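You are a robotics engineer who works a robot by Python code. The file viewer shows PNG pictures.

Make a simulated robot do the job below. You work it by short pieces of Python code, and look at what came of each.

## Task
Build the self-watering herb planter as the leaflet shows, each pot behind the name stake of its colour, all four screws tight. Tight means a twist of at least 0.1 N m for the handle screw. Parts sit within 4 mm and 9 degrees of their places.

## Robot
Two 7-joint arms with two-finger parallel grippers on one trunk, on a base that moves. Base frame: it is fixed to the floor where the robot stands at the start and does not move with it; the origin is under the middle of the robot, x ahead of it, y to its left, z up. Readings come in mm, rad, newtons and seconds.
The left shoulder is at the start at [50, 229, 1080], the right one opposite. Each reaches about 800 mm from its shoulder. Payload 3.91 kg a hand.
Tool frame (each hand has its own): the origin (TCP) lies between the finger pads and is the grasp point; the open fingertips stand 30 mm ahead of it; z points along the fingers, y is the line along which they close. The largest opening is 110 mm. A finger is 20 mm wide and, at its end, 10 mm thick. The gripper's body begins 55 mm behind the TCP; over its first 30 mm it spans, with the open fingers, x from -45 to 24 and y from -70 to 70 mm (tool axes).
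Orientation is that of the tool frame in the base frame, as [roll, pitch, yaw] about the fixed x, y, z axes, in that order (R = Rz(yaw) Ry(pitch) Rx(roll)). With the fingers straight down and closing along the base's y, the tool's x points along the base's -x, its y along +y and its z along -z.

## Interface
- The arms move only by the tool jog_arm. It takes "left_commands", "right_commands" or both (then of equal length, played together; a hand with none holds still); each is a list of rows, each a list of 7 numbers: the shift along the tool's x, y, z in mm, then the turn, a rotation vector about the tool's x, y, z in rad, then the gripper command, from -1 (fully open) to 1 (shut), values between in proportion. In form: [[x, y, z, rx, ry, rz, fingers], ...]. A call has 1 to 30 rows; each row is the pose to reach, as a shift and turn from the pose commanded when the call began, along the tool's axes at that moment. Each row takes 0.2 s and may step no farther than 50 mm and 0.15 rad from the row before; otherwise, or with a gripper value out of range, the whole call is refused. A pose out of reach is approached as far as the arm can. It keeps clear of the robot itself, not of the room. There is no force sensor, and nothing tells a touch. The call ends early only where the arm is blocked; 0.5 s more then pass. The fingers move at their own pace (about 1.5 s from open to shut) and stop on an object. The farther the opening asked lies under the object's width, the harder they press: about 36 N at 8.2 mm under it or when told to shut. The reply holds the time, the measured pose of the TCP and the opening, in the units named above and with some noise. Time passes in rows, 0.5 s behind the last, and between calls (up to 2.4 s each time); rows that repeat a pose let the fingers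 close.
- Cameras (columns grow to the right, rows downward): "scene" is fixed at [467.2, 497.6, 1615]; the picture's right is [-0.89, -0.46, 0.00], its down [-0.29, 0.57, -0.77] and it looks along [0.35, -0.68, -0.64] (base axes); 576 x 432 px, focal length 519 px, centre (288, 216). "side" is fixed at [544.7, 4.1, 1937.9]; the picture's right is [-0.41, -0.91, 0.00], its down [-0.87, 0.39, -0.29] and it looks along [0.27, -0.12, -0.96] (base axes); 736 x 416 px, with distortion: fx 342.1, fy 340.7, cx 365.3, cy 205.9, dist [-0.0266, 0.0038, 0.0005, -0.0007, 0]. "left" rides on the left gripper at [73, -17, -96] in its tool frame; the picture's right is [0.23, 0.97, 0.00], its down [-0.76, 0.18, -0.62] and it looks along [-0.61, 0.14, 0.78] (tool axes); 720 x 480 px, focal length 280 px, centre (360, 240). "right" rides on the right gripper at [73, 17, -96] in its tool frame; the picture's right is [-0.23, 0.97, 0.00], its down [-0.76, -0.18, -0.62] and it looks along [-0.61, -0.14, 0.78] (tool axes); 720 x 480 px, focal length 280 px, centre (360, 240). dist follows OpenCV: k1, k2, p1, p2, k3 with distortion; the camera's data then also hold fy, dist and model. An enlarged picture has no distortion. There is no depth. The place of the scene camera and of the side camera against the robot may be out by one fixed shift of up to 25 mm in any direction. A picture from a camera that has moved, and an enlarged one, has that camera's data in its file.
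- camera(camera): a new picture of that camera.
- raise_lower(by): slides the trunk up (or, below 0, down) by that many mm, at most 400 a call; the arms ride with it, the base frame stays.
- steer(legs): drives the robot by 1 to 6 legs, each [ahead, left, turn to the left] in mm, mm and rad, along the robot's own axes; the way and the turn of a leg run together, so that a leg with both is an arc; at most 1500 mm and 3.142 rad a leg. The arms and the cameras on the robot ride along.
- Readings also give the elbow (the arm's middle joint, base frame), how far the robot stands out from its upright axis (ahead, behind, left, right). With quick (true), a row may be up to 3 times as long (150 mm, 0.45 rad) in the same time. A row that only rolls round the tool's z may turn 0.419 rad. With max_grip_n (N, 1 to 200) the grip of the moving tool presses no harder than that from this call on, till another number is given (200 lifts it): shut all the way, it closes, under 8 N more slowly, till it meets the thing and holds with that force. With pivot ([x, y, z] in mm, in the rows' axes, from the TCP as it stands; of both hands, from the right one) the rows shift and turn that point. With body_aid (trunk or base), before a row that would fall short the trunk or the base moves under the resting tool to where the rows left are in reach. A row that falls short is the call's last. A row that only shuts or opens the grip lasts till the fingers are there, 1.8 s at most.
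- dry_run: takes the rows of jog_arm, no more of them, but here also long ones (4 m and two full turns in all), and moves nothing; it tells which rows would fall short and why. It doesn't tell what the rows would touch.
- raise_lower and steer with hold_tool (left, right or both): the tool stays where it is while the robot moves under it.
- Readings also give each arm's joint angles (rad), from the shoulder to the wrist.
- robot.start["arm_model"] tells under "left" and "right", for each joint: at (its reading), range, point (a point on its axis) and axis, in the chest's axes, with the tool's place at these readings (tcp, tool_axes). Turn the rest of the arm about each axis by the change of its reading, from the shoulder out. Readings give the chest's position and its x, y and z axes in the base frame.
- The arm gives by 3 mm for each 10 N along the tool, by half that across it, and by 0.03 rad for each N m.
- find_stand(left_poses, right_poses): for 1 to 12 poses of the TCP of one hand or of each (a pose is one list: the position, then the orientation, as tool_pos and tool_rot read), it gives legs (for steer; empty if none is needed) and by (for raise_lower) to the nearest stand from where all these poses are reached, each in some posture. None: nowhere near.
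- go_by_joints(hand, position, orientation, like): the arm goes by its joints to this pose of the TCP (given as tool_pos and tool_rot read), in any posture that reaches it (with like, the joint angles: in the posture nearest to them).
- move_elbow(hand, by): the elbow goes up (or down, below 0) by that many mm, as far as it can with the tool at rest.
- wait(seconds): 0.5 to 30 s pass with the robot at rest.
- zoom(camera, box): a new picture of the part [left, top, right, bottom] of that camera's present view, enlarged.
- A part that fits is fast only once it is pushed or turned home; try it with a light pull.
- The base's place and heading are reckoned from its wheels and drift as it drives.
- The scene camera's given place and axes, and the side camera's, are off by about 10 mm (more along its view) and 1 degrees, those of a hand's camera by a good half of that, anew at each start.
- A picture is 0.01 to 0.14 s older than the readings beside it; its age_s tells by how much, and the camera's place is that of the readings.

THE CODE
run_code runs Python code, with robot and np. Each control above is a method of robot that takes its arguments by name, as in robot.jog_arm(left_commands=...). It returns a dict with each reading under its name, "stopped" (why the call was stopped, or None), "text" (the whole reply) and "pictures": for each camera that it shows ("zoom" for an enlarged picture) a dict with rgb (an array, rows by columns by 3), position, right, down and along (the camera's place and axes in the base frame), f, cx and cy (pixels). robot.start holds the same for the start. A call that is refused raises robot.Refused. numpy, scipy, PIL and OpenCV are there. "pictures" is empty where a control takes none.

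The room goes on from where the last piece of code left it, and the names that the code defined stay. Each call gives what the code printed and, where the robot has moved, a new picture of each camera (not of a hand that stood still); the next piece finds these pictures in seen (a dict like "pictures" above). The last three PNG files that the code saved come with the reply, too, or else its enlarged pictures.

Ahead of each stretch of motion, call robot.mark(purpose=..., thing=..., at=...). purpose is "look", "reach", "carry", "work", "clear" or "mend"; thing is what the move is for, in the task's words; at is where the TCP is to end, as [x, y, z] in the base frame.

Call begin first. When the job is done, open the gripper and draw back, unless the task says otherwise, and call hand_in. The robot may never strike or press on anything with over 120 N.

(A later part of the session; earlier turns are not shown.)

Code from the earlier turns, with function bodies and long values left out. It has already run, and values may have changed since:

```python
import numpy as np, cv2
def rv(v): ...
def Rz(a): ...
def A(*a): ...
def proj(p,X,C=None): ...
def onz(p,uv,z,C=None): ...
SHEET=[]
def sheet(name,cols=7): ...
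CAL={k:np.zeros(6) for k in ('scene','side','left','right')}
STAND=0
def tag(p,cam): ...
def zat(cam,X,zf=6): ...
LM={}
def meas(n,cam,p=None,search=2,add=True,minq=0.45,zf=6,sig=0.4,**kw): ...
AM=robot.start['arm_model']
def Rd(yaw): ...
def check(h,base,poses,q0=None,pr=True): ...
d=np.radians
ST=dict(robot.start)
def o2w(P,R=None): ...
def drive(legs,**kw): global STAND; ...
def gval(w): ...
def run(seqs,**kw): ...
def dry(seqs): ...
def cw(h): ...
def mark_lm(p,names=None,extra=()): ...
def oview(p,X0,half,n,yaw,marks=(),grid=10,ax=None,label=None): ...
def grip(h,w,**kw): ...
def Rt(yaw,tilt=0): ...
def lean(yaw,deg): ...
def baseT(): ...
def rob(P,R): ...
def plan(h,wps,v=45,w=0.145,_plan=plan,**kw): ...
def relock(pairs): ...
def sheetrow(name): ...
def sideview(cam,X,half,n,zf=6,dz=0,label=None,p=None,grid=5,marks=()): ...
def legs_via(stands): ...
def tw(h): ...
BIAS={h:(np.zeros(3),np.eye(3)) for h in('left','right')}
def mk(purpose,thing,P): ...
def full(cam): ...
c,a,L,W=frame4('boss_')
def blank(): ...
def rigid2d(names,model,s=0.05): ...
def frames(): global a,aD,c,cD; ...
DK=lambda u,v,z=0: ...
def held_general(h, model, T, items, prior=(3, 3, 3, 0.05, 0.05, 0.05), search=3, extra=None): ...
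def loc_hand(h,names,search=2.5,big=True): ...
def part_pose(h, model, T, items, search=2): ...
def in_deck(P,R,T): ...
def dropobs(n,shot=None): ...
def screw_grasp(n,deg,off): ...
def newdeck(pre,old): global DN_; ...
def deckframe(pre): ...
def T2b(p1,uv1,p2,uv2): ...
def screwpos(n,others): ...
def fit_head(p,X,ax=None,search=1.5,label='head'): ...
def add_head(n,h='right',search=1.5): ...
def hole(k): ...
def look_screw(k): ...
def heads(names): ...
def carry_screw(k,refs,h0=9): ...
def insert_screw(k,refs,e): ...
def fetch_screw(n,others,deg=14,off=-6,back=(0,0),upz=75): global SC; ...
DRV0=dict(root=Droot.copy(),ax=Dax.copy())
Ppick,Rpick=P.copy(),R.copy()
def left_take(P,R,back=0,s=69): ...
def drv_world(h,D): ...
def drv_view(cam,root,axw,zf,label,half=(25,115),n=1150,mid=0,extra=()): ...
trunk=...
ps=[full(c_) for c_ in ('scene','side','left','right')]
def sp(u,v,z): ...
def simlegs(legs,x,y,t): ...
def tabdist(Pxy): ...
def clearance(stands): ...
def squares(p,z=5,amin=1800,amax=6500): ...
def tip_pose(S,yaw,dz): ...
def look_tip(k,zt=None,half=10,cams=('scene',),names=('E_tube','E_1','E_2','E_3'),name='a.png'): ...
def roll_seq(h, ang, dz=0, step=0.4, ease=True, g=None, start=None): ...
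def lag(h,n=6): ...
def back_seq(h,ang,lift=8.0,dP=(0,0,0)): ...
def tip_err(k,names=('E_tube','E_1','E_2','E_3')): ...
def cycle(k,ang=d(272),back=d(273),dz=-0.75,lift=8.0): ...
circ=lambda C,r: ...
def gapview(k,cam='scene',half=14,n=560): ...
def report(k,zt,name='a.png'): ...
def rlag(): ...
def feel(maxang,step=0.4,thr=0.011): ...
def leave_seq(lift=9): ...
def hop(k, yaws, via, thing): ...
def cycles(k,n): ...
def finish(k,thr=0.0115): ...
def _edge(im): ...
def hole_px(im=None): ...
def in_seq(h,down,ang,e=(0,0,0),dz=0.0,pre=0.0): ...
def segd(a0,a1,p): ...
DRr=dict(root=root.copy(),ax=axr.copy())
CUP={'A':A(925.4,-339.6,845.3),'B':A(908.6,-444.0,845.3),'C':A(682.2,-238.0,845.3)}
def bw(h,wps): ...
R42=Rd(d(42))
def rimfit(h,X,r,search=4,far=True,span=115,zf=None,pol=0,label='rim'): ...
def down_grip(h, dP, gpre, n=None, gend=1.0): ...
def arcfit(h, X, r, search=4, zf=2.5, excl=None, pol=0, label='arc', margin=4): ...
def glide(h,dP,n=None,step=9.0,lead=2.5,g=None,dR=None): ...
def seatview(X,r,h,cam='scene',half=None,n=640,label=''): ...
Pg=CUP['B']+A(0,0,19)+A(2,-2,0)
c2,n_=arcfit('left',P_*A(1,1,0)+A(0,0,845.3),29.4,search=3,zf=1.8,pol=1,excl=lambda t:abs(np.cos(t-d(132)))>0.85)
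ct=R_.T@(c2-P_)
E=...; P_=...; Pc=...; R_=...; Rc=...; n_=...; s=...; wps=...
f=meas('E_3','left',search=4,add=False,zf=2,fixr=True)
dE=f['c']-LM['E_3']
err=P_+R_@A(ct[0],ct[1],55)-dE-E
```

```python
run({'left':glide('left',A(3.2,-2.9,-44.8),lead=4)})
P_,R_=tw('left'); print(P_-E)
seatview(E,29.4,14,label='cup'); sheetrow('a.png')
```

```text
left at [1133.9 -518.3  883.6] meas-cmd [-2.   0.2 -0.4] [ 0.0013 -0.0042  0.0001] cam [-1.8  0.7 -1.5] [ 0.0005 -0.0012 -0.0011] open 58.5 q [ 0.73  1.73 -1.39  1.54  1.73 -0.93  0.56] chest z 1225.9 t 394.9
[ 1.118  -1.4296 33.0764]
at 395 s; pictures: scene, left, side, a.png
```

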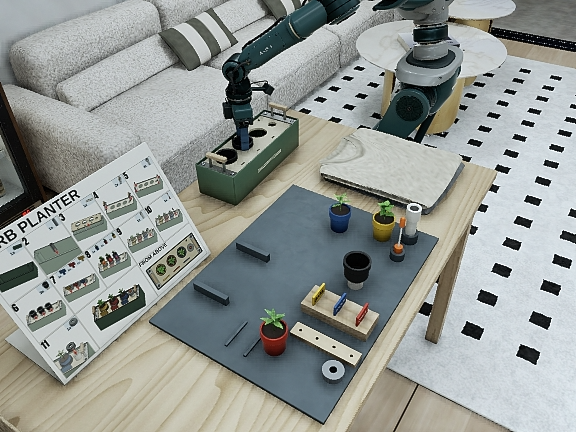

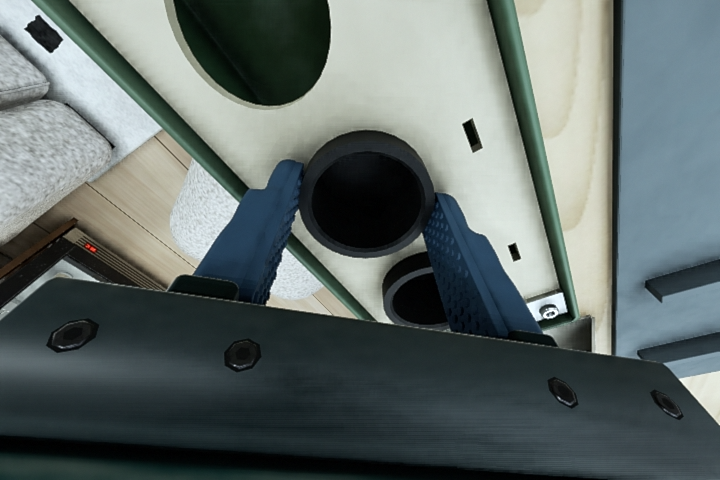

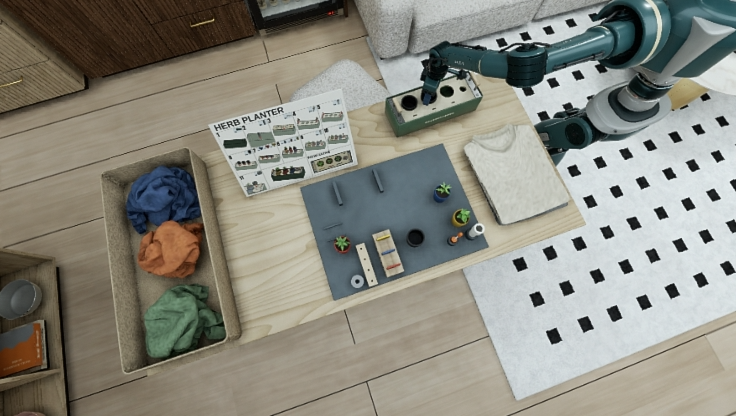

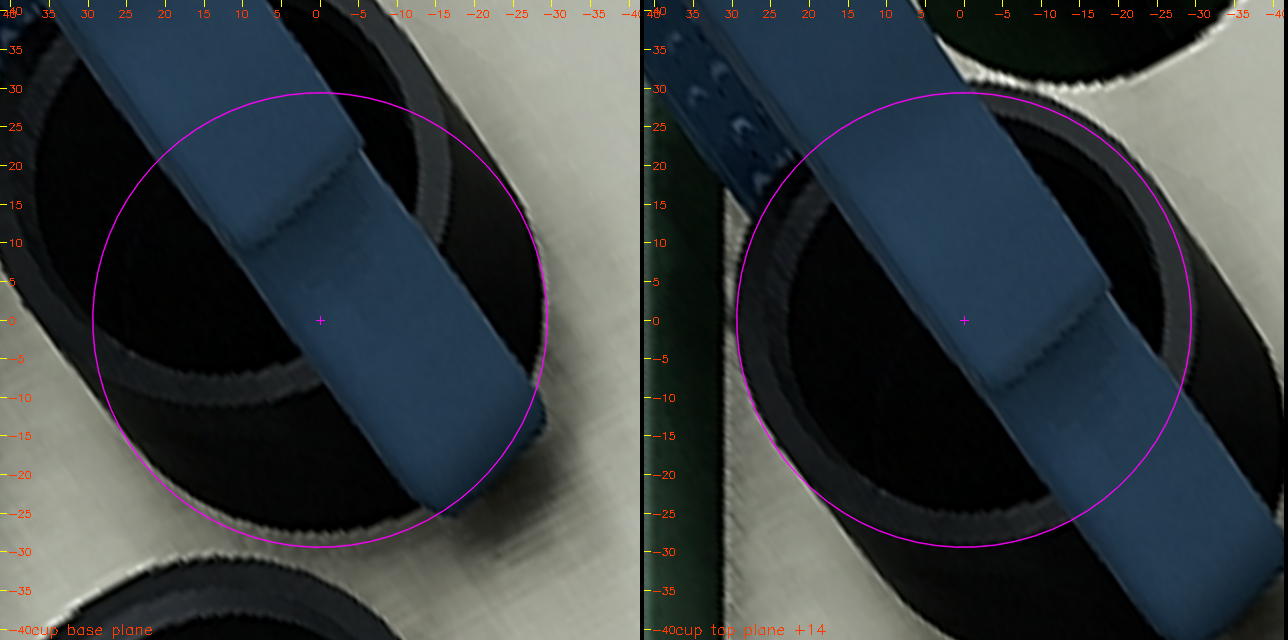

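```python
qR=[1.56,1.29,-1.67,1.62,-1.69,1.13,0.33]
B0=(306,-543,d(84))
def tp(X,R,zt): return X-R@A(0,0,zt)
slot=lambda i: DK((-96,-20,56)[i],-40,0)
print(np.round([slot(i) for i in range(3)],1))
L=lambda y,t: lean(y,t)
P_hi=[('drv',Ppick,Rpick),('cupC',tp(CUP['C']-A(0,0,5),L(177,12),24),L(177,12)),('E3',tp(LM['E_3']+A(0,0,9),L(177,12),24),L(177,12)),
 ('stY',A(725,-138,830),Rd(d(87))),('s1',slot(0)+A(0,0,42),Rd(d(87))),('stR',A(625,-138,830),Rd(d(87))),('s2',slot(1)+A(0,0,42),Rd(d(87))),('s3',slot(2)+A(0,0,42),Rd(d(87))),
 ('potY',LM['potY']+A(0,0,17),L(177,14)),('p1',tp(LM['E_1']+A(0,0,24),L(177,14),24),L(177,14)),('potR',LM['potR']+A(0,0,17),L(240,14)),('p2',tp(LM['E_2']+A(0,0,24),L(177,14),24),L(177,14))]
check('right',B0+(1225,),P_hi,qR)
for z_ in (1225,1280):
    for y_,t_ in ((87,0),(177,0),(45,10)):
        print(z_,y_,t_); check('right',B0+(z_,),[('tube',LM['tube']+A(0,0,16),L(y_,t_))],[1.5,1.9,-1.5,2.3,-1.6,1.3,0])
check('right',B0+(1085,),[('tubeP',LM['E_tube']+A(0,0,46),Rd(d(87))),('tubeP',LM['E_tube']+A(0,0,46),Rd(d(267))),('tubeH',LM['E_tube']+A(0,0,130),Rd(d(87))),('float',A(612,-360,880),L(65,15)),('cap',LM['cap']+A(0,0,18),Rd(d(87)))],qR)
print(AM['right']['range'])
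blank()
```

```text
[[1085.1 -437.7  849.5]
 [1081.1 -513.6  849.5]
 [1077.1 -589.5  849.5]]
drv        err   0.0 margin 0.77 [ 1.18  0.96 -1.79  1.08 -1.59  0.64  0.18] elbow [ 799. -366. 1146.]
cupC       err   0.0 margin 0.44 [ 1.22  1.2  -1.79  2.07 -2.1   1.33  2.53] elbow [ 832. -427. 1176.]
E3         err   0.0 margin 0.25 [ 1.57  1.91 -2.32  0.85 -1.1   0.84  0.35] elbow [ 825. -638. 1212.]
stY        err   3.9 margin 0.00 [ 0.3   0.38  0.06  1.52 -2.78  1.85  3.  ] elbow [ 666. -426.  956.]
s1         err   0.0 margin 0.44 [-0.3   1.09  0.75  0.87 -2.19  1.56  2.14] elbow [ 816. -571. 1095.]
stR        err  72.5 margin 0.00 [ 0.26  0.17 -0.01  1.68 -2.86  1.92  3.  ] elbow [ 601. -426.  934.]
s2         err   0.0 margin 0.44 [-0.59  1.01  1.03  0.95 -2.14  1.57  2.05] elbow [ 801. -621. 1094.]
s3         err   0.0 margin 0.42 [-0.72  0.91  1.24  0.94 -2.19  1.58  1.89] elbow [ 783. -653. 1089.]
potY       err   0.0 margin 0.06 [-0.92  1.17  0.04  2.46 -2.65  1.43  2.39] elbow [ 815. -629. 1137.]
p1         err   0.0 margin 0.45 [-0.7   1.28  0.58  0.87 -1.82  1.14  0.71] elbow [ 834. -585. 1155.]
potR       err 205.0 margin 0.00 [-1.15  2.57  0.31  1.19 -0.92  0.48  0.71] elbow [ 728. -287. 1315.]
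p2         err   0.0 margin 0.81 [ 0.23  1.76 -1.47  0.95 -0.55  0.63  0.34] elbow [ 845. -556. 1262.]
1225 87 0
tube       err  93.8 margin 0.00 [ 1.07  1.69 -2.06  2.51 -2.48  1.1  -2.02] elbow [ 845. -571. 1226.]
1225 177 0
tube       err  93.7 margin 0.00 [ 1.14  1.7  -2.14  2.51 -2.48  1.11  2.68] elbow [ 844. -574. 1224.]
1225 45 10
tube       err  28.8 margin 0.00 [ 1.15  1.7  -2.04  2.51 -2.14  1.06 -1.51] elbow [ 845. -573. 1226.]
1280 87 0
tube       err   0.0 margin 0.04 [ 0.92  1.5  -2.07  2.48 -2.64  1.01 -1.87] elbow [ 848. -525. 1249.]
1280 177 0
tube       err   0.0 margin 0.04 [ 0.73  1.51 -1.88  2.48 -2.64  1.02  2.83] elbow [ 848. -528. 1247.]
1280 45 10
tube       err   0.0 margin 0.11 [ 1.06  1.53 -2.12  2.4  -2.29  0.92 -1.39] elbow [ 849. -529. 1257.]
tubeP      err   0.0 margin 0.45 [ 1.54  2.02 -1.58  0.66 -1.54  1.56  1.73] elbow [ 813. -663. 1088.]
tubeP      err 496.9 margin 0.00 [ 0.66  1.95 -1.89  0.65 -0.38  1.26  3.  ] elbow [ 825. -613. 1158.]
tubeH      err   0.0 margin 0.52 [ 0.67  2.04 -1.6   0.58 -0.64  1.48  1.57] elbow [ 815. -623. 1181.]
float      err 183.3 margin 0.00 [-0.37  2.57 -0.3   2.51 -0.02  0.44  3.  ] elbow [ 723. -426. 1318.]
cap        err 184.3 margin 0.00 [-1.12  2.57  0.14  1.34 -0.33  0.69  3.  ] elbow [ 730. -292. 1181.]
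[[-1.15192, 2.96706], [-0.40143, 2.56563], [-2.56563, 2.56563], [0.03491, 2.51327], [-2.86234, 2.86234], [-2.00713, 2.00713], [-3.00197, 3.00197]]
at 395 s; pictures: z.png
```

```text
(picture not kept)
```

```python
Pc,Rc=cw('left'); Ppk,_=rob(A(250,370,1150),np.eye(3)); mk('clear','net cup',Ppk)
grip('left',68)
s=plan('left',[(Pc+A(0,0,75),Rc,gval(68)),(Ppk,Rd(d(10)),gval(68))])
if dry({'left':s}): run({'left':s})
seatview(LM['E_2'],29.4,14,label='cup2',n=480); seatview(LM['E_1'],29.4,14,label='cup1',n=480); sheetrow('a.png')
LEGS=[(A(541,-796),24),(A(1120,-855),24)]
legs=clearance([(170,-1210,d(-4)),(95,-680,d(62)),(298,-555,d(78))])
```

```text
left at [1133.4 -519.1  883.2] meas-cmd [-2.5 -0.6 -0.8] [-0.0019  0.0051  0.0001] cam [-3.2 -1.8 -0.9] [-0.0016  0.0057 -0.0013] open 68.2 q [ 0.73  1.73 -1.38  1.54  1.73 -0.94  0.57] chest z 1226.0 t 395.4
dry: every row is in reach
left at [1098.8 -761.2 1147.2] meas-cmd [-2.1  0.6 -2.6] [ 0.0027 -0.0014 -0.0024] cam [-2.9  0.  -3.1] [ 0.0019  0.0004 -0.0027] open 68.2 q [ 0.97  1.86 -0.59  2.38  1.98 -1.73  0.87] chest z 1225.1 t 398.2
[[-651.52, -136.81, -0.01], [202.36, 528.66, 1.15], [187.5, -148.49, 0.28]]
edge [ 50.  66.  82.  98. 114. 130. 146. 162. 187. 229. 265. 229. 215. 213. 202. 179. 146. 109. 116. 149. 180. 160. 141. 122. 103.  86.  68.  52.  36.  21.]
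leg [366. 360. 339. 331. 336. 347. 367. 398. 437. 481. 513. 461. 413. 373. 342. 325. 323. 338. 363. 397. 429. 410. 392. 376. 360. 347. 335. 325. 317. 311.]
minx 94.94755612804057 end [ 297.95 -555.17    1.36]
at 398 s; pictures: scene, left, side, a.png
```

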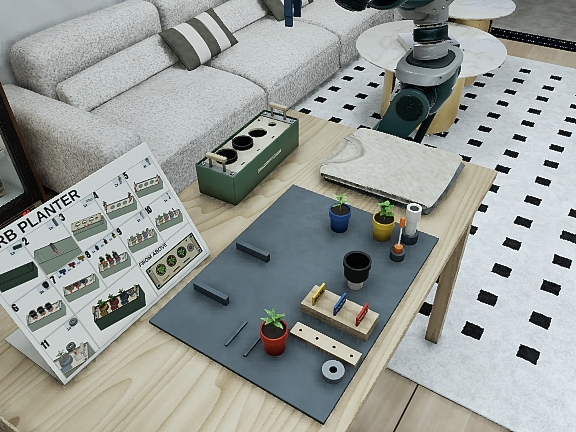

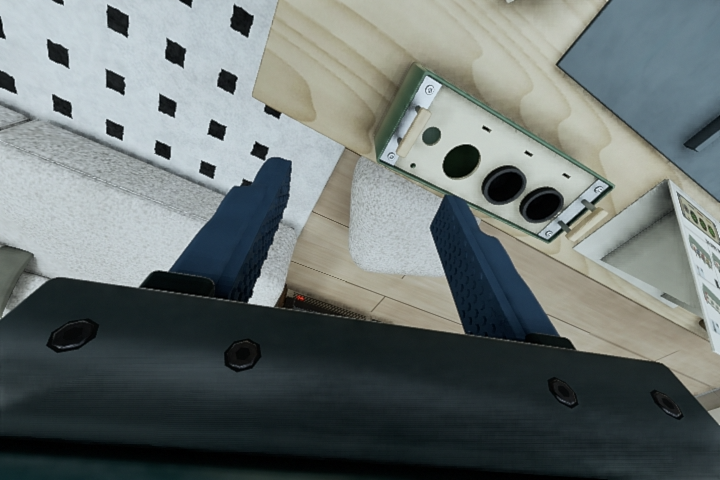

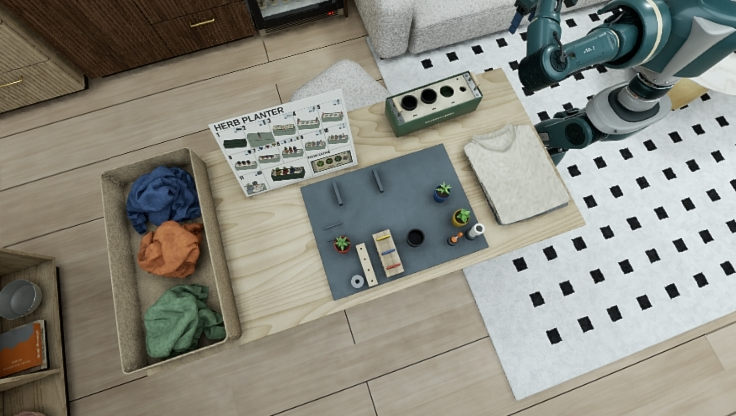

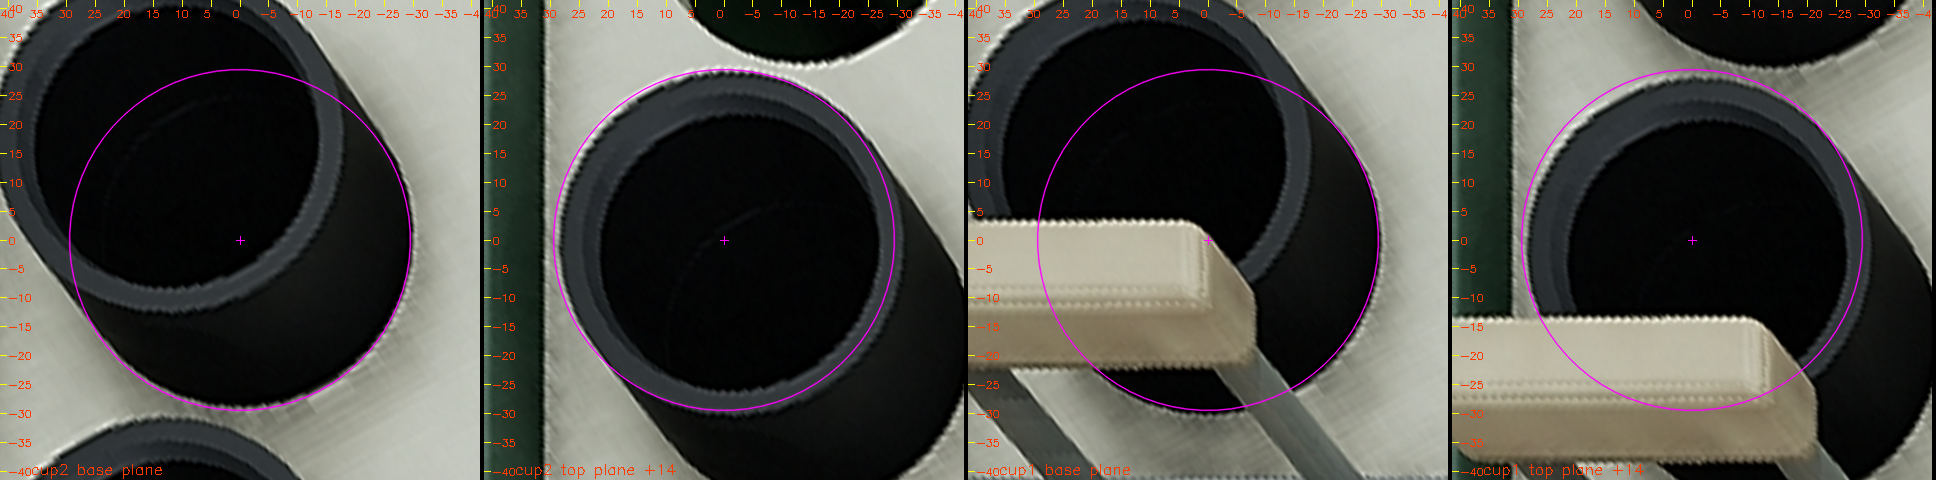

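```python
full('scene'); full('side')
for cam in ('scene','side'):
    for X in (A(725,-143,812),A(675,-138,812),A(625,-133,812)):
        z=zat(cam,X,6); oview(z,X,(20,35),620,0,grid=5,marks=[X],label=cam)
sheet('a.png',3)
for cam in ('scene','side'):
    for i in range(3):
        X=slot(i); z=zat(cam,X,6); oview(z,X,(14,8),320,a,grid=2,marks=[X],label=cam)
sheetrow('b.png')
```

```text
at 398 s; pictures: a.png, b.png
```

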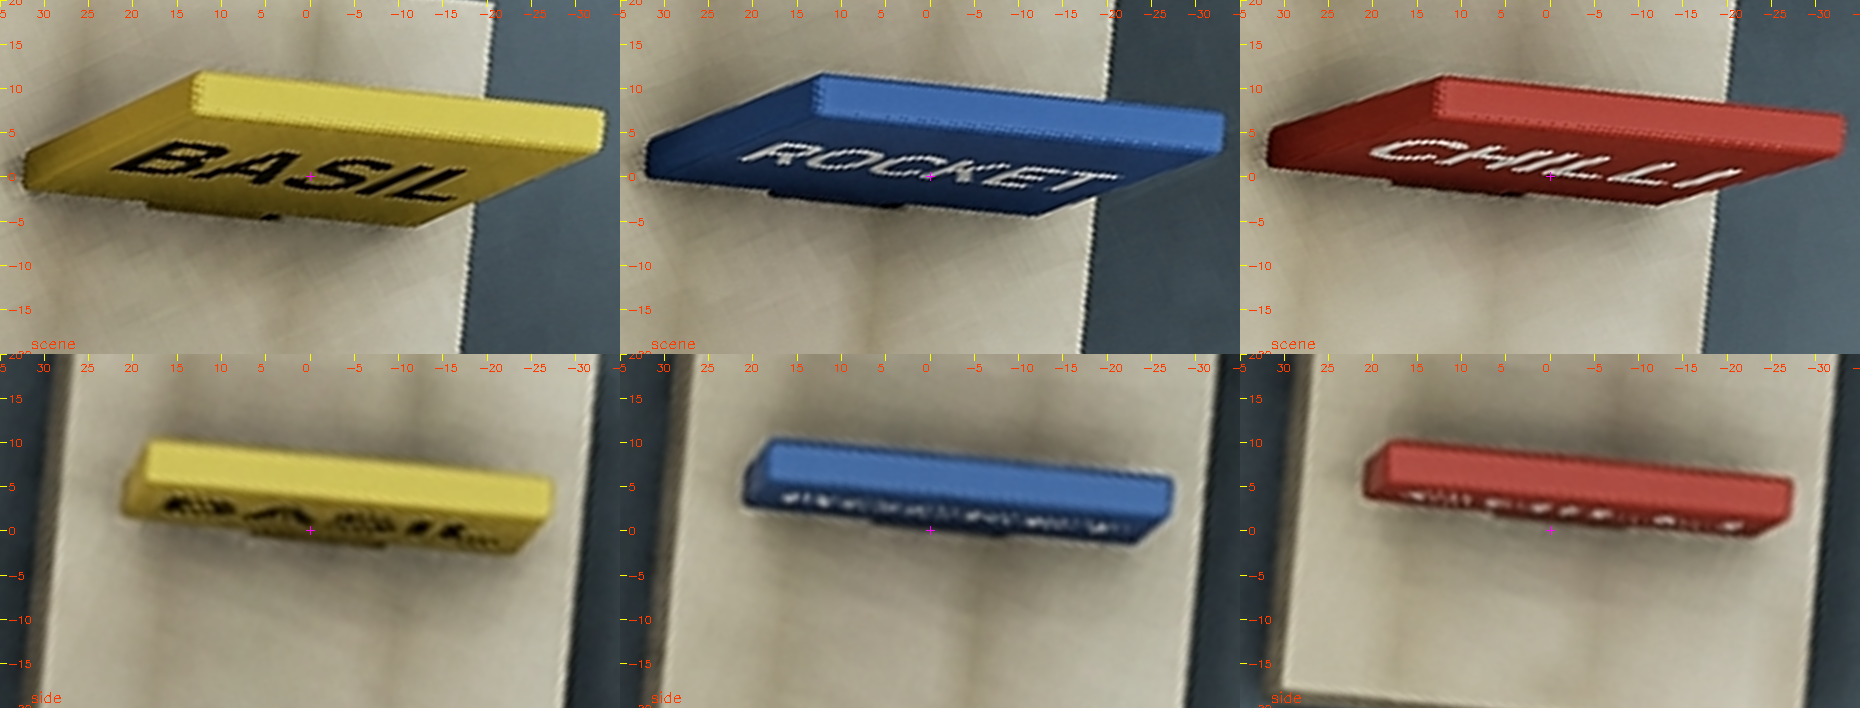

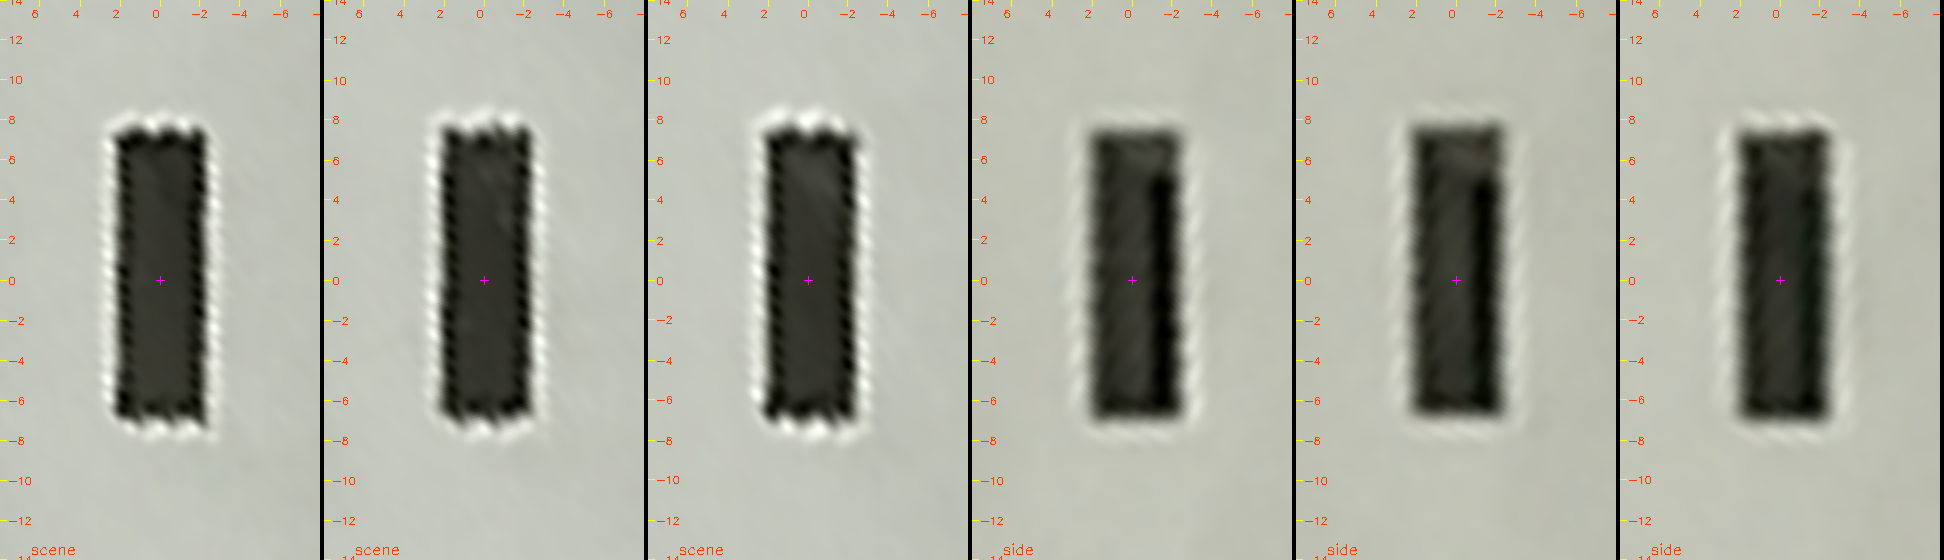

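```python
STK={'Y':A(730.7,-146.4,820.3),'B':A(681.1,-141.4,820.3),'R':A(631.4,-136.4,820.3)}; aS=d(-5.6)
SLOT=[DK(u_+0.2,-40.15,0) for u_ in (-96,-20,56)]
for cam in ('scene','side'):
    for n,r_ in (('potY',26.5),('potR',26.5),('potB',26.5),('tube',16.6),('cap',20)):
        X=LM[n]; z=zat(cam,X,6); oview(z,X,36,380,0,grid=10,marks=[X,circ(X,r_)],label=n+cam)
sheet('a.png',5)
Xf=A(612,-360,865)
for cam in ('scene','side'):
    z=zat(cam,Xf,6); oview(z,Xf,30,480,0,grid=5,marks=[Xf],label=cam)
sideview('scene',A(612,-360,820),(62,30),400,label='float',grid=5)
sideview('scene',LM['cap']-A(0,0,8),(40,30),400,label='cap',grid=5)
sheetrow('b.png')
```

```text
at 398 s; pictures: a.png, b.png
```

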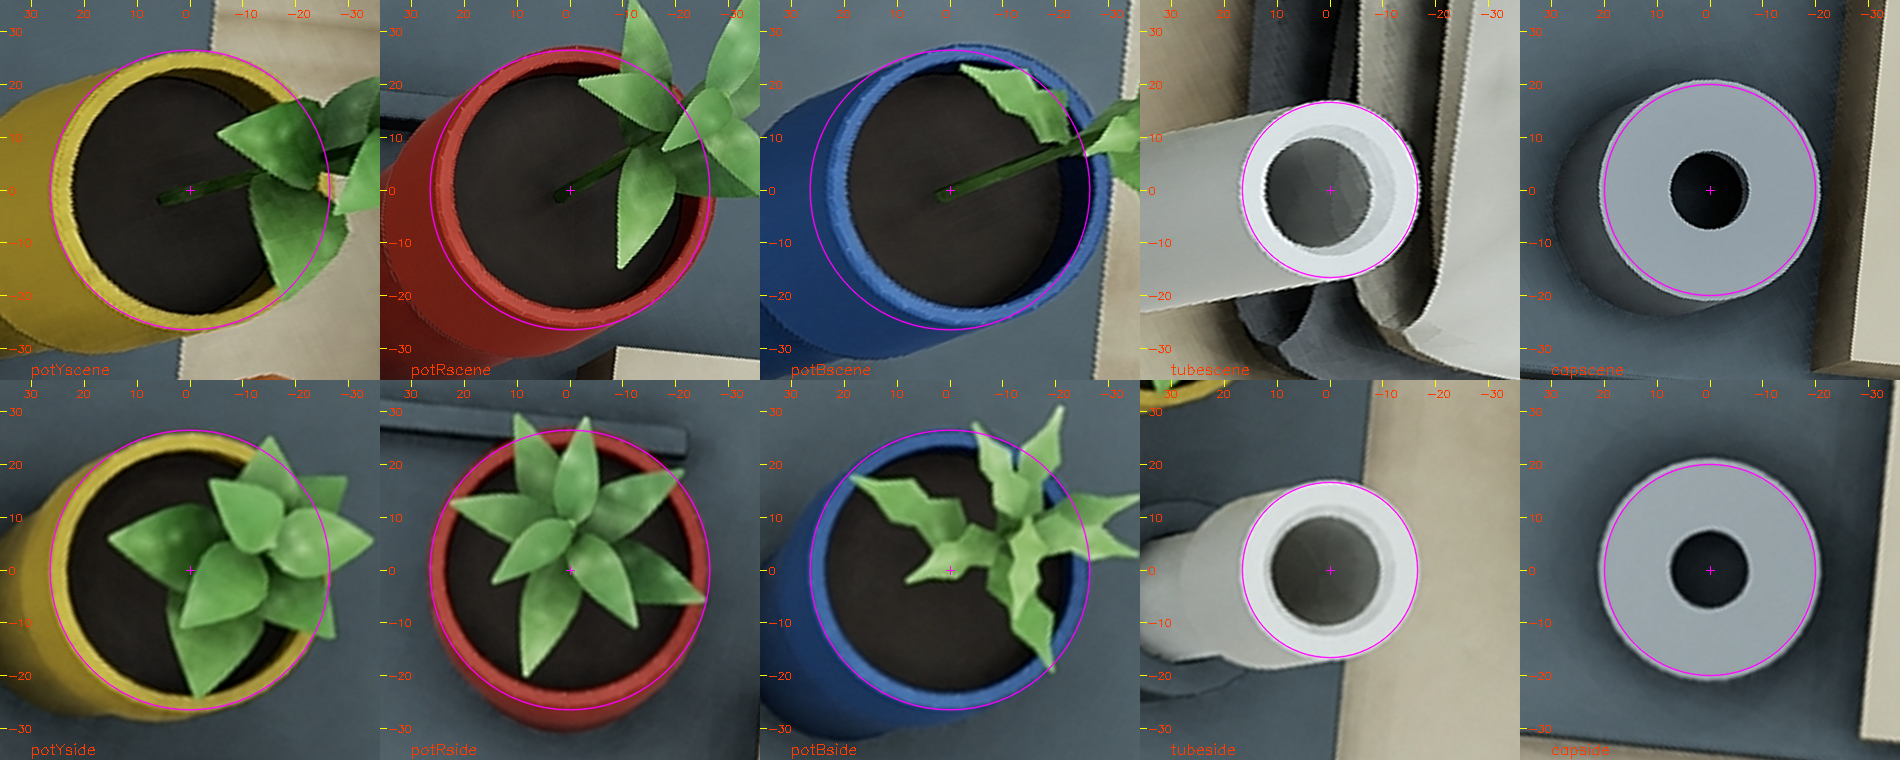

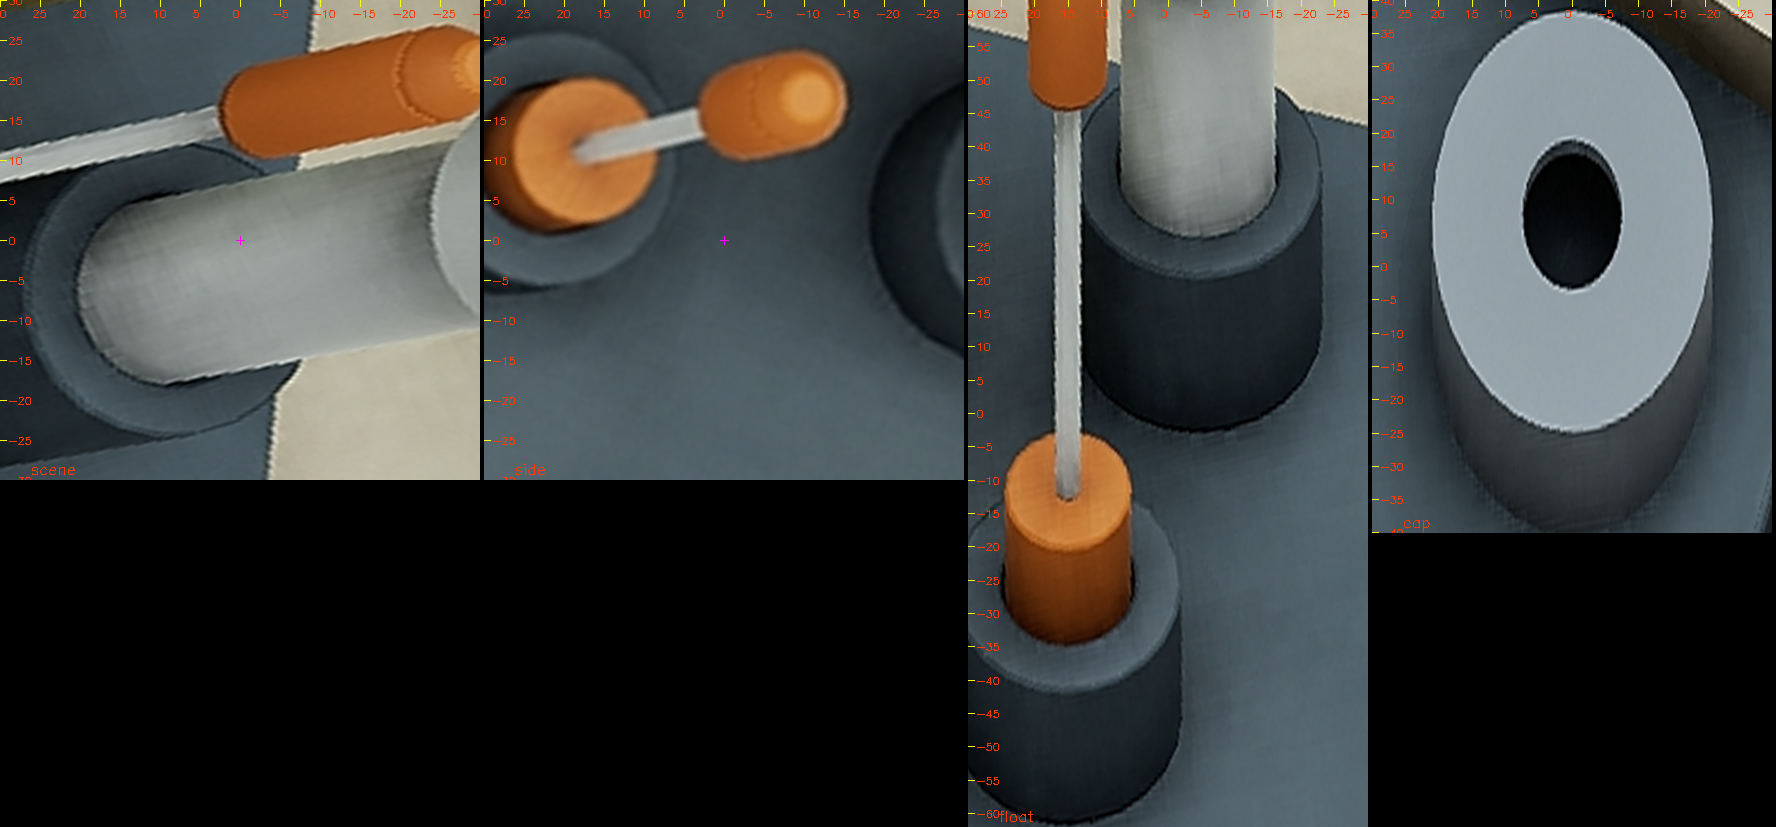

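```python
LM['potR']=A(761.6,-13.2,828.6); LM['potB']=A(788.3,-398.0,828.5); LM['potY']=A(683.2,-413.9,828.4)
FLO=A(627.7,-362.3,888.6)
mk('carry','screwdriver',Ppick+A(0,0,60))
legs=legs_via([(170,-1210,d(-4)),(95,-680,d(62)),(298,-555,d(78))])
r=drive(legs)
print(baseT(),np.degrees(baseT()[1]))
```

```text
STOPPED stopped in leg 3: the robot was blocked (the scanner: something stands in the base's way); the commanded pose is now the measured one
clock: 412.4
left_tool_pos: [-53.1, -253.3, 1146.1]
left_tool_rot: [-3.142, -0.001, -1.643]
left_opening: 68.2
left_joint angles: [0.972, 1.855, -0.588, 2.381, 1.976, -1.724, 0.869]
left_elbow: [-281.5, -441.4, 1279.8]
right_tool_pos: [417.6, -218.4, 1150.6]
right_tool_rot: [-3.137, -0.822, 2.836]
right_opening: 25.3
right_joint angles: [1.518, 0.883, -1.325, 1.958, -1.11, 1.056, -0.565]
right_elbow: [742.4, -485.8, 1221.4]
trunk travel left (down, up): [-446.0, 57.0]
robot x, y, heading: [226.1, -597.8, 1.268]
stands out: [475.0, 295.0, 599.0, 522.0]
chest position: [225.5, -596.7, 1227.0]
chest axes: [[0.2994, 0.9541, -0.0001], [-0.9541, 0.2994, 0.0], [0.0, 0.0001, 1.0]]
stopped in leg 3: the robot was blocked (the scanner: something stands in the base's way); the commanded pose is now the measured one
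(array([ 271.4223, -626.5977,   -0.2708]), np.float64(1.2495447149565344)) 71.59363847988689
at 412 s; pictures: scene, right, left, side
```

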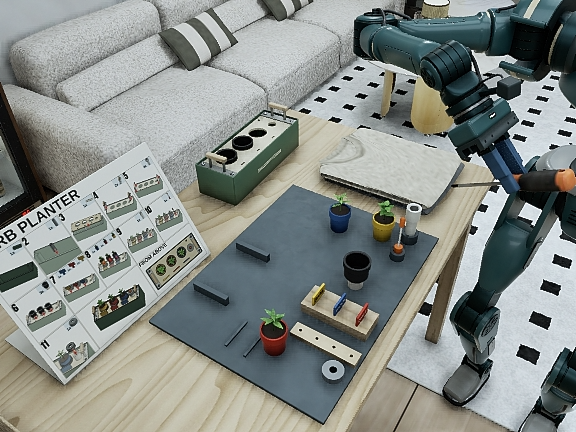

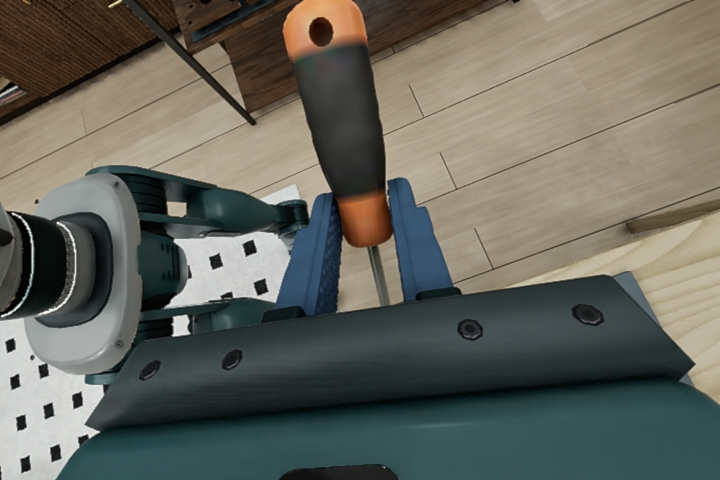

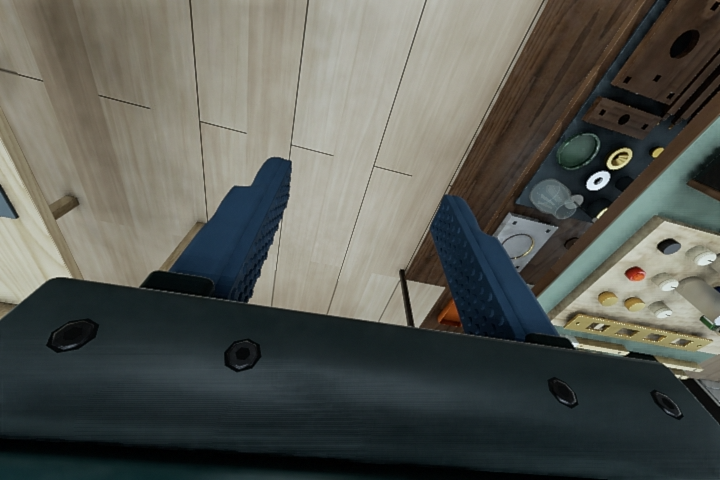

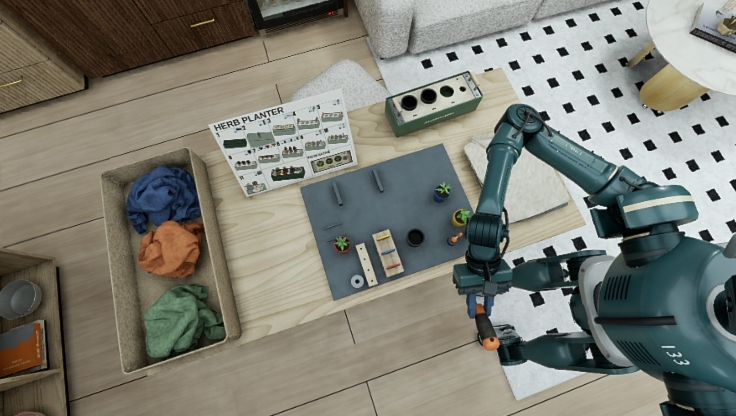

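```python
pS=full('side'); pR=full('right'); pL=full('left'); pC=full('scene')
X0=A(250,-650,5)
zs1=tag(robot.zoom(camera='side',box=[420,230,736,409])['pictures']['zoom'],'side')
zr=tag(robot.zoom(camera='right',box=[0,130,400,397])['pictures']['zoom'],'right')
oview(ps[1] if False else pS,X0,450,520,0,grid=100,label='side now')
oview(zr,X0,450,520,0,grid=100,label='right')
oview(pC,X0,450,520,0,grid=100,label='scene')
sheetrow('a.png')
P_,R_=tw('right'); rw=P_+R_@DRr['root']; aw=R_@DRr['ax']
for cam in ('scene','side'):
    z=zat(cam,rw,3); mark_lm(z,[],[('root',rw),('tip',rw-101.5*aw),('end',rw+102*aw)]); globals()['z'+cam]=z
sheetrow('b.png')
```

```text
at 412 s; pictures: a.png, b.png
```

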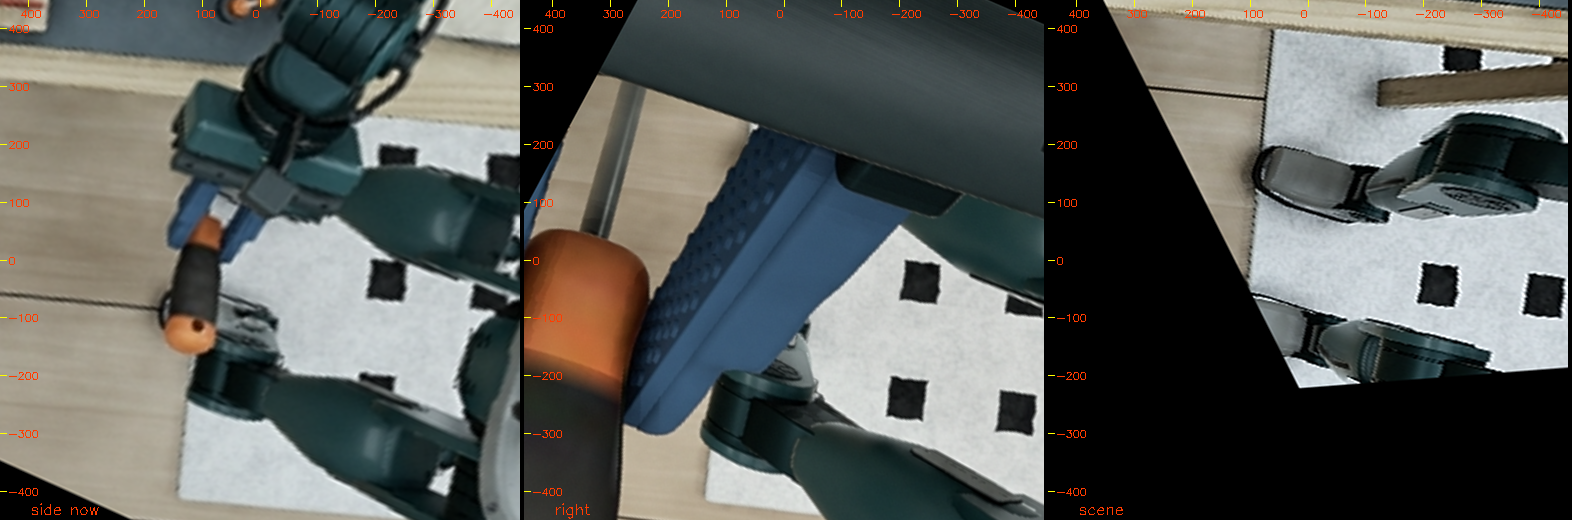

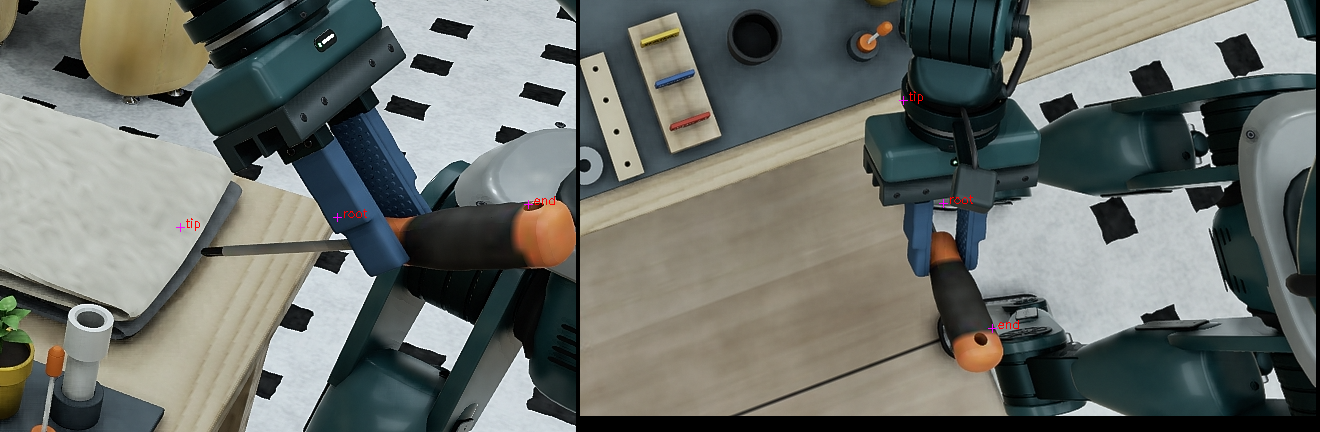

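```python
def ov2w(px,py,X0=X0,half=450,n=520): return X0+A((n/2-py),(n/2-px),0)*2*half/n
LM['rsq']=0.5*(ov2w(387,280)+ov2w(390,285)); LM['rco']=ov2w(181,498)
tipw=onz(zscene,A(201,252),(rw-101.5*aw)[2]); print(tipw,rw-101.5*aw)
LM['dtip']=tipw
relock([('rsq',zr,proj(zr,ov2w(397,282))),('rco',zr,proj(zr,ov2w(183,500))),('dtip',pR,proj(pR,rw-101.5*aw))])
Pb,tb=baseT(); print(Pb,np.degrees(tb))
print('leg dist',np.linalg.norm(Pb[:2]-A(518,-773)),'edge',tabdist(Pb[:2]),'leg in robot frame',Rz(-tb)@(A(518,-773,0)-Pb),Rz(-tb)@(A(518,-820,0)-Pb))
print('stop2: leg in robot frame',Rz(-d(81.5))@(A(518,-773,0)-A(296,-563,0)),Rz(-d(81.5))@(A(518,-820,0)-A(296,-563,0)))
print('stand4: leg in robot frame',Rz(-d(82.3))@(A(518,-773,0)-A(308,-519,0)))
blank()
```

```text
[ 532.6737 -259.0869 1075.8907] [ 549.571  -278.2018 1075.8907]
relock [-3.2865 14.1046  0.0228] [ 3.5 -1.9 -9.1  0.7  5.6  1.2  0.2]
[ 268.1378 -612.4937   -0.2708] 72.89952372589717
leg dist 296.9737046048322 edge [237.7147] leg in robot frame [ -79.9389 -286.0125    0.2708] [-124.8611 -299.8328    0.2708]
stop2: leg in robot frame [-174.8796 -250.6015    0.    ] [-221.3634 -257.5485    0.    ]
stand4: leg in robot frame [-223.5726 -242.139     0.    ]
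at 412 s; pictures: z.png
```

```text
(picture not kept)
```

```python
legs=clearance([(297,-548,d(78))])
r=drive(legs)
print(baseT(),np.degrees(baseT()[1]))
pR=full('right'); P_,R_=tw('right'); rw=P_+R_@DRr['root']; aw=R_@DRr['ax']
for cam in ('scene','side'):
    z=zat(cam,rw,3); mark_lm(z,[],[('root',rw),('tip',rw-101.5*aw),('end',rw+102*aw)]); globals()['z'+cam]=z
sheetrow('b.png')
```

```text
[[69.51, -11.74, 0.09]]
edge [25. 24. 22. 20. 18. 17. 15. 14. 12. 11.]
leg [296. 297. 298. 299. 301. 302. 304. 307. 309. 312.]
minx 268.6646644436836 end [ 296.95 -548.18    1.36]
clock: 413.7
left_tool_pos: [-54.0, -218.1, 1145.5]
left_tool_rot: [3.141, -0.001, -1.553]
left_opening: 68.2
left_joint angles: [0.972, 1.855, -0.588, 2.381, 1.976, -1.724, 0.869]
left_elbow: [-267.5, -428.3, 1283.1]
right_tool_pos: [410.7, -140.4, 1151.0]
right_tool_rot: [-3.137, -0.821, 2.926]
right_opening: 25.3
right_joint angles: [1.518, 0.883, -1.325, 1.958, -1.11, 1.056, -0.565]
right_elbow: [755.0, -381.8, 1223.6]
trunk travel left (down, up): [-446.0, 57.0]
robot x, y, heading: [248.7, -536.1, 1.361]
stands out: [475.0, 295.0, 600.0, 522.0]
chest position: [254.7, -535.5, 1226.3]
chest axes: [[0.2134, 0.977, -0.0007], [-0.977, 0.2134, -0.0002], [0.0, 0.0008, 1.0]]
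(array([ 290.47  , -550.6962,   -0.2861]), np.float64(1.3653367121526299)) 78.22803122061383
at 414 s; pictures: scene, right, left, side, b.png
```

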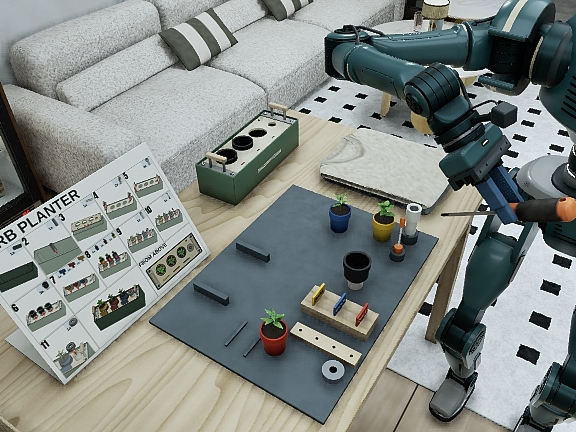

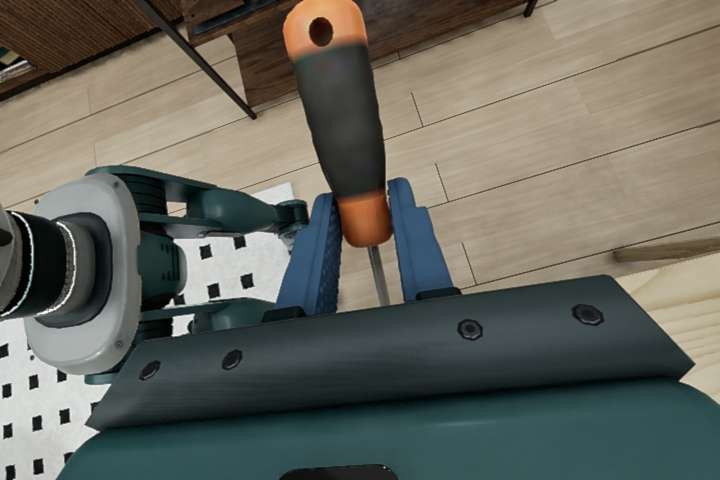

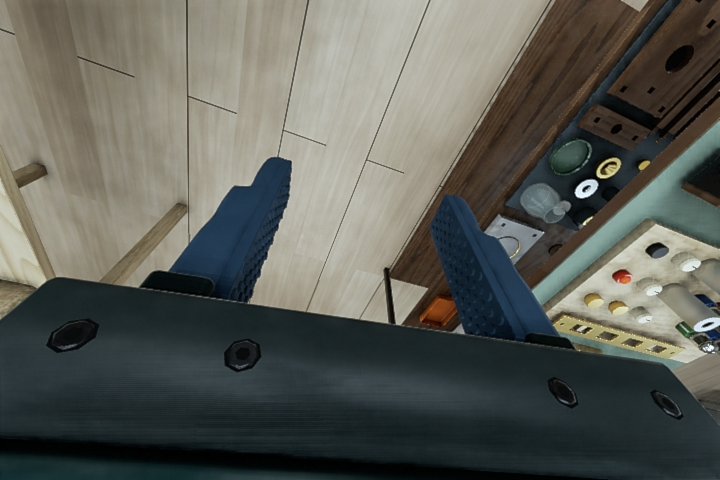

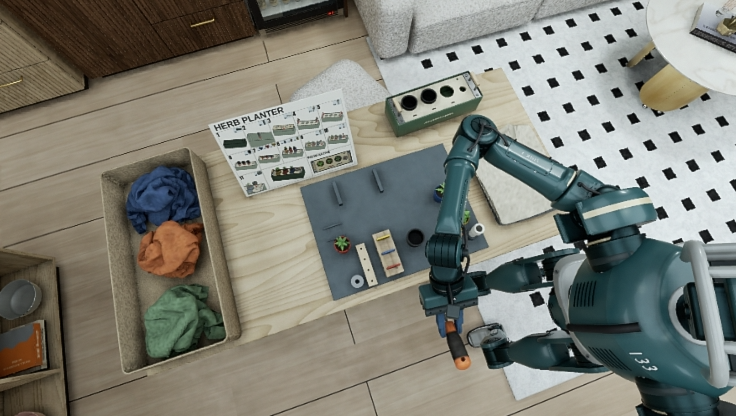

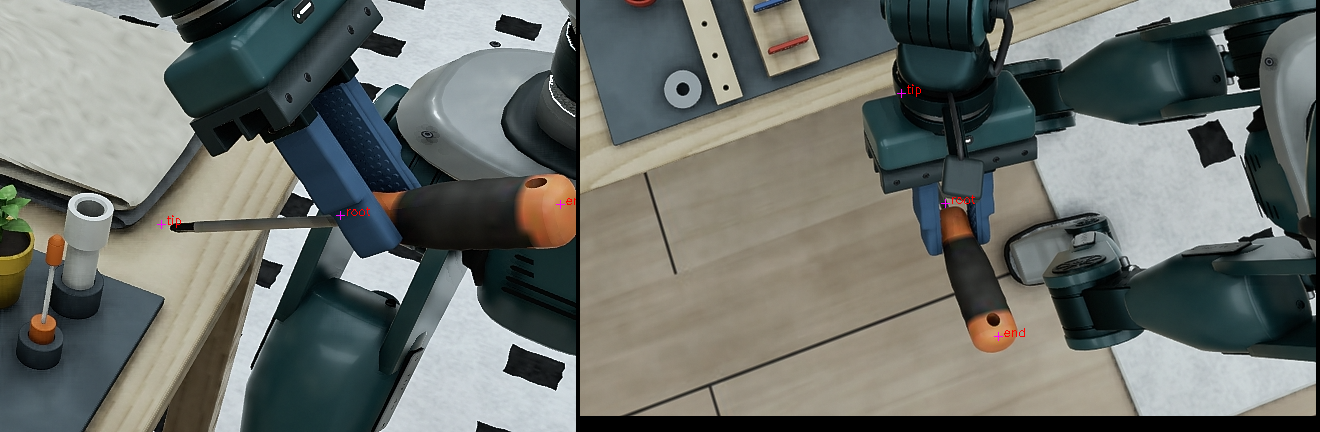

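```python
tipw=onz(zscene,A(168,228),(rw-101.5*aw)[2]); dlt=tipw-(rw-101.5*aw); print(dlt)
CAL['st%d'%STAND][:2]+=dlt[:2]; print(baseT())
BIAS['right']=(A(-1.0,0.5,0.5),np.eye(3))
Pd=DRV0['root']-Rpick@DRr['root']; print(Pd,Rpick@DRr['ax'],DRV0['ax'])
mk('carry','screwdriver',Pd)
trunk(-125)
Pc,Rc=cw('right')
wps=[(A(700,-125,985),Rt(d(-80),d(22))),(Pd-Rpick[:,2]*120,Rpick),(Pd-Rpick[:,2]*45,Rpick)]
s=plan('right',bw('right',wps),vend=(15,10))
lo=[]
for P,R,g in s:
    P,R=o2w(P,R); r0=P+R@DRr['root']; ax_=R@DRr['ax']; pts=np.array([r0+t*ax_ for t in np.linspace(-101,102,21)])
    lo.append((round(pts[:,2].min()),round(np.min(np.hypot(np.linalg.norm(pts[:,:2]-LM['potR'][:2],axis=1),np.maximum(0,pts[:,2]-877))))))
print(lo)
if dry({'right':s}): run({'right':s})
pR=full('right'); mark_lm(pR,['potR','cap','hold1','hold2','hold3'],[('root0',DRV0['root']),('end0',DRV0['root']+100*DRV0['ax'])]); sheetrow('a.png')
```

```text
[-4.1872  1.5189  0.    ]
(array([ 286.2828, -549.1774,   -0.2861]), np.float64(1.3653367121526299))
[820.2183 -50.0696 802.6447] [0.1009 0.9935 0.0528] [0.1047 0.9929 0.0566]
left at [ -17.3 -230.6 1021.6] meas-cmd [0.4 1.7 1.4] [0.002 0.    0.   ] cam [ 0.5 -0.7  0.5] [ 0.0022  0.0003 -0.0005] open 68.2 q [ 0.97  1.86 -0.6   2.38  1.97 -1.71  0.87] chest z 1102.8 t 415.8
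right at [ 446.3 -154.2 1026.6] meas-cmd [-0.3 -1.7  1. ] [ 0.0013 -0.0003 -0.0015] cam [-0.3 -0.4  1.7] [ 0.0019 -0.0013 -0.0018] open 25.5 q [ 1.51  0.88 -1.32  1.96 -1.11  1.06 -0.57] chest z 1102.8 t 415.8
[-321.0, 182.0]
[(951, 284), (951, 274), (950, 262), (951, 254), (951, 248), (951, 236), (952, 216), (953, 189), (953, 158), (950, 123), (933, 80), (913, 50), (889, 55), (857, 62), (836, 62), (826, 62), (817, 62)]
dry: every row is in reach
right at [820.4 -67.8 844. ] meas-cmd [ 0.8 -1.9 -0.5] [-0.0025 -0.0016 -0.0034] cam [ 0.5 -1.4 -1.6] [-0.0005 -0.0006 -0.0043] open 25.5 q [ 1.42  1.02 -1.59  1.29 -1.68  1.06  0.19] chest z 1100.7 t 419.7
at 420 s; pictures: scene, right, left, side, a.png
```

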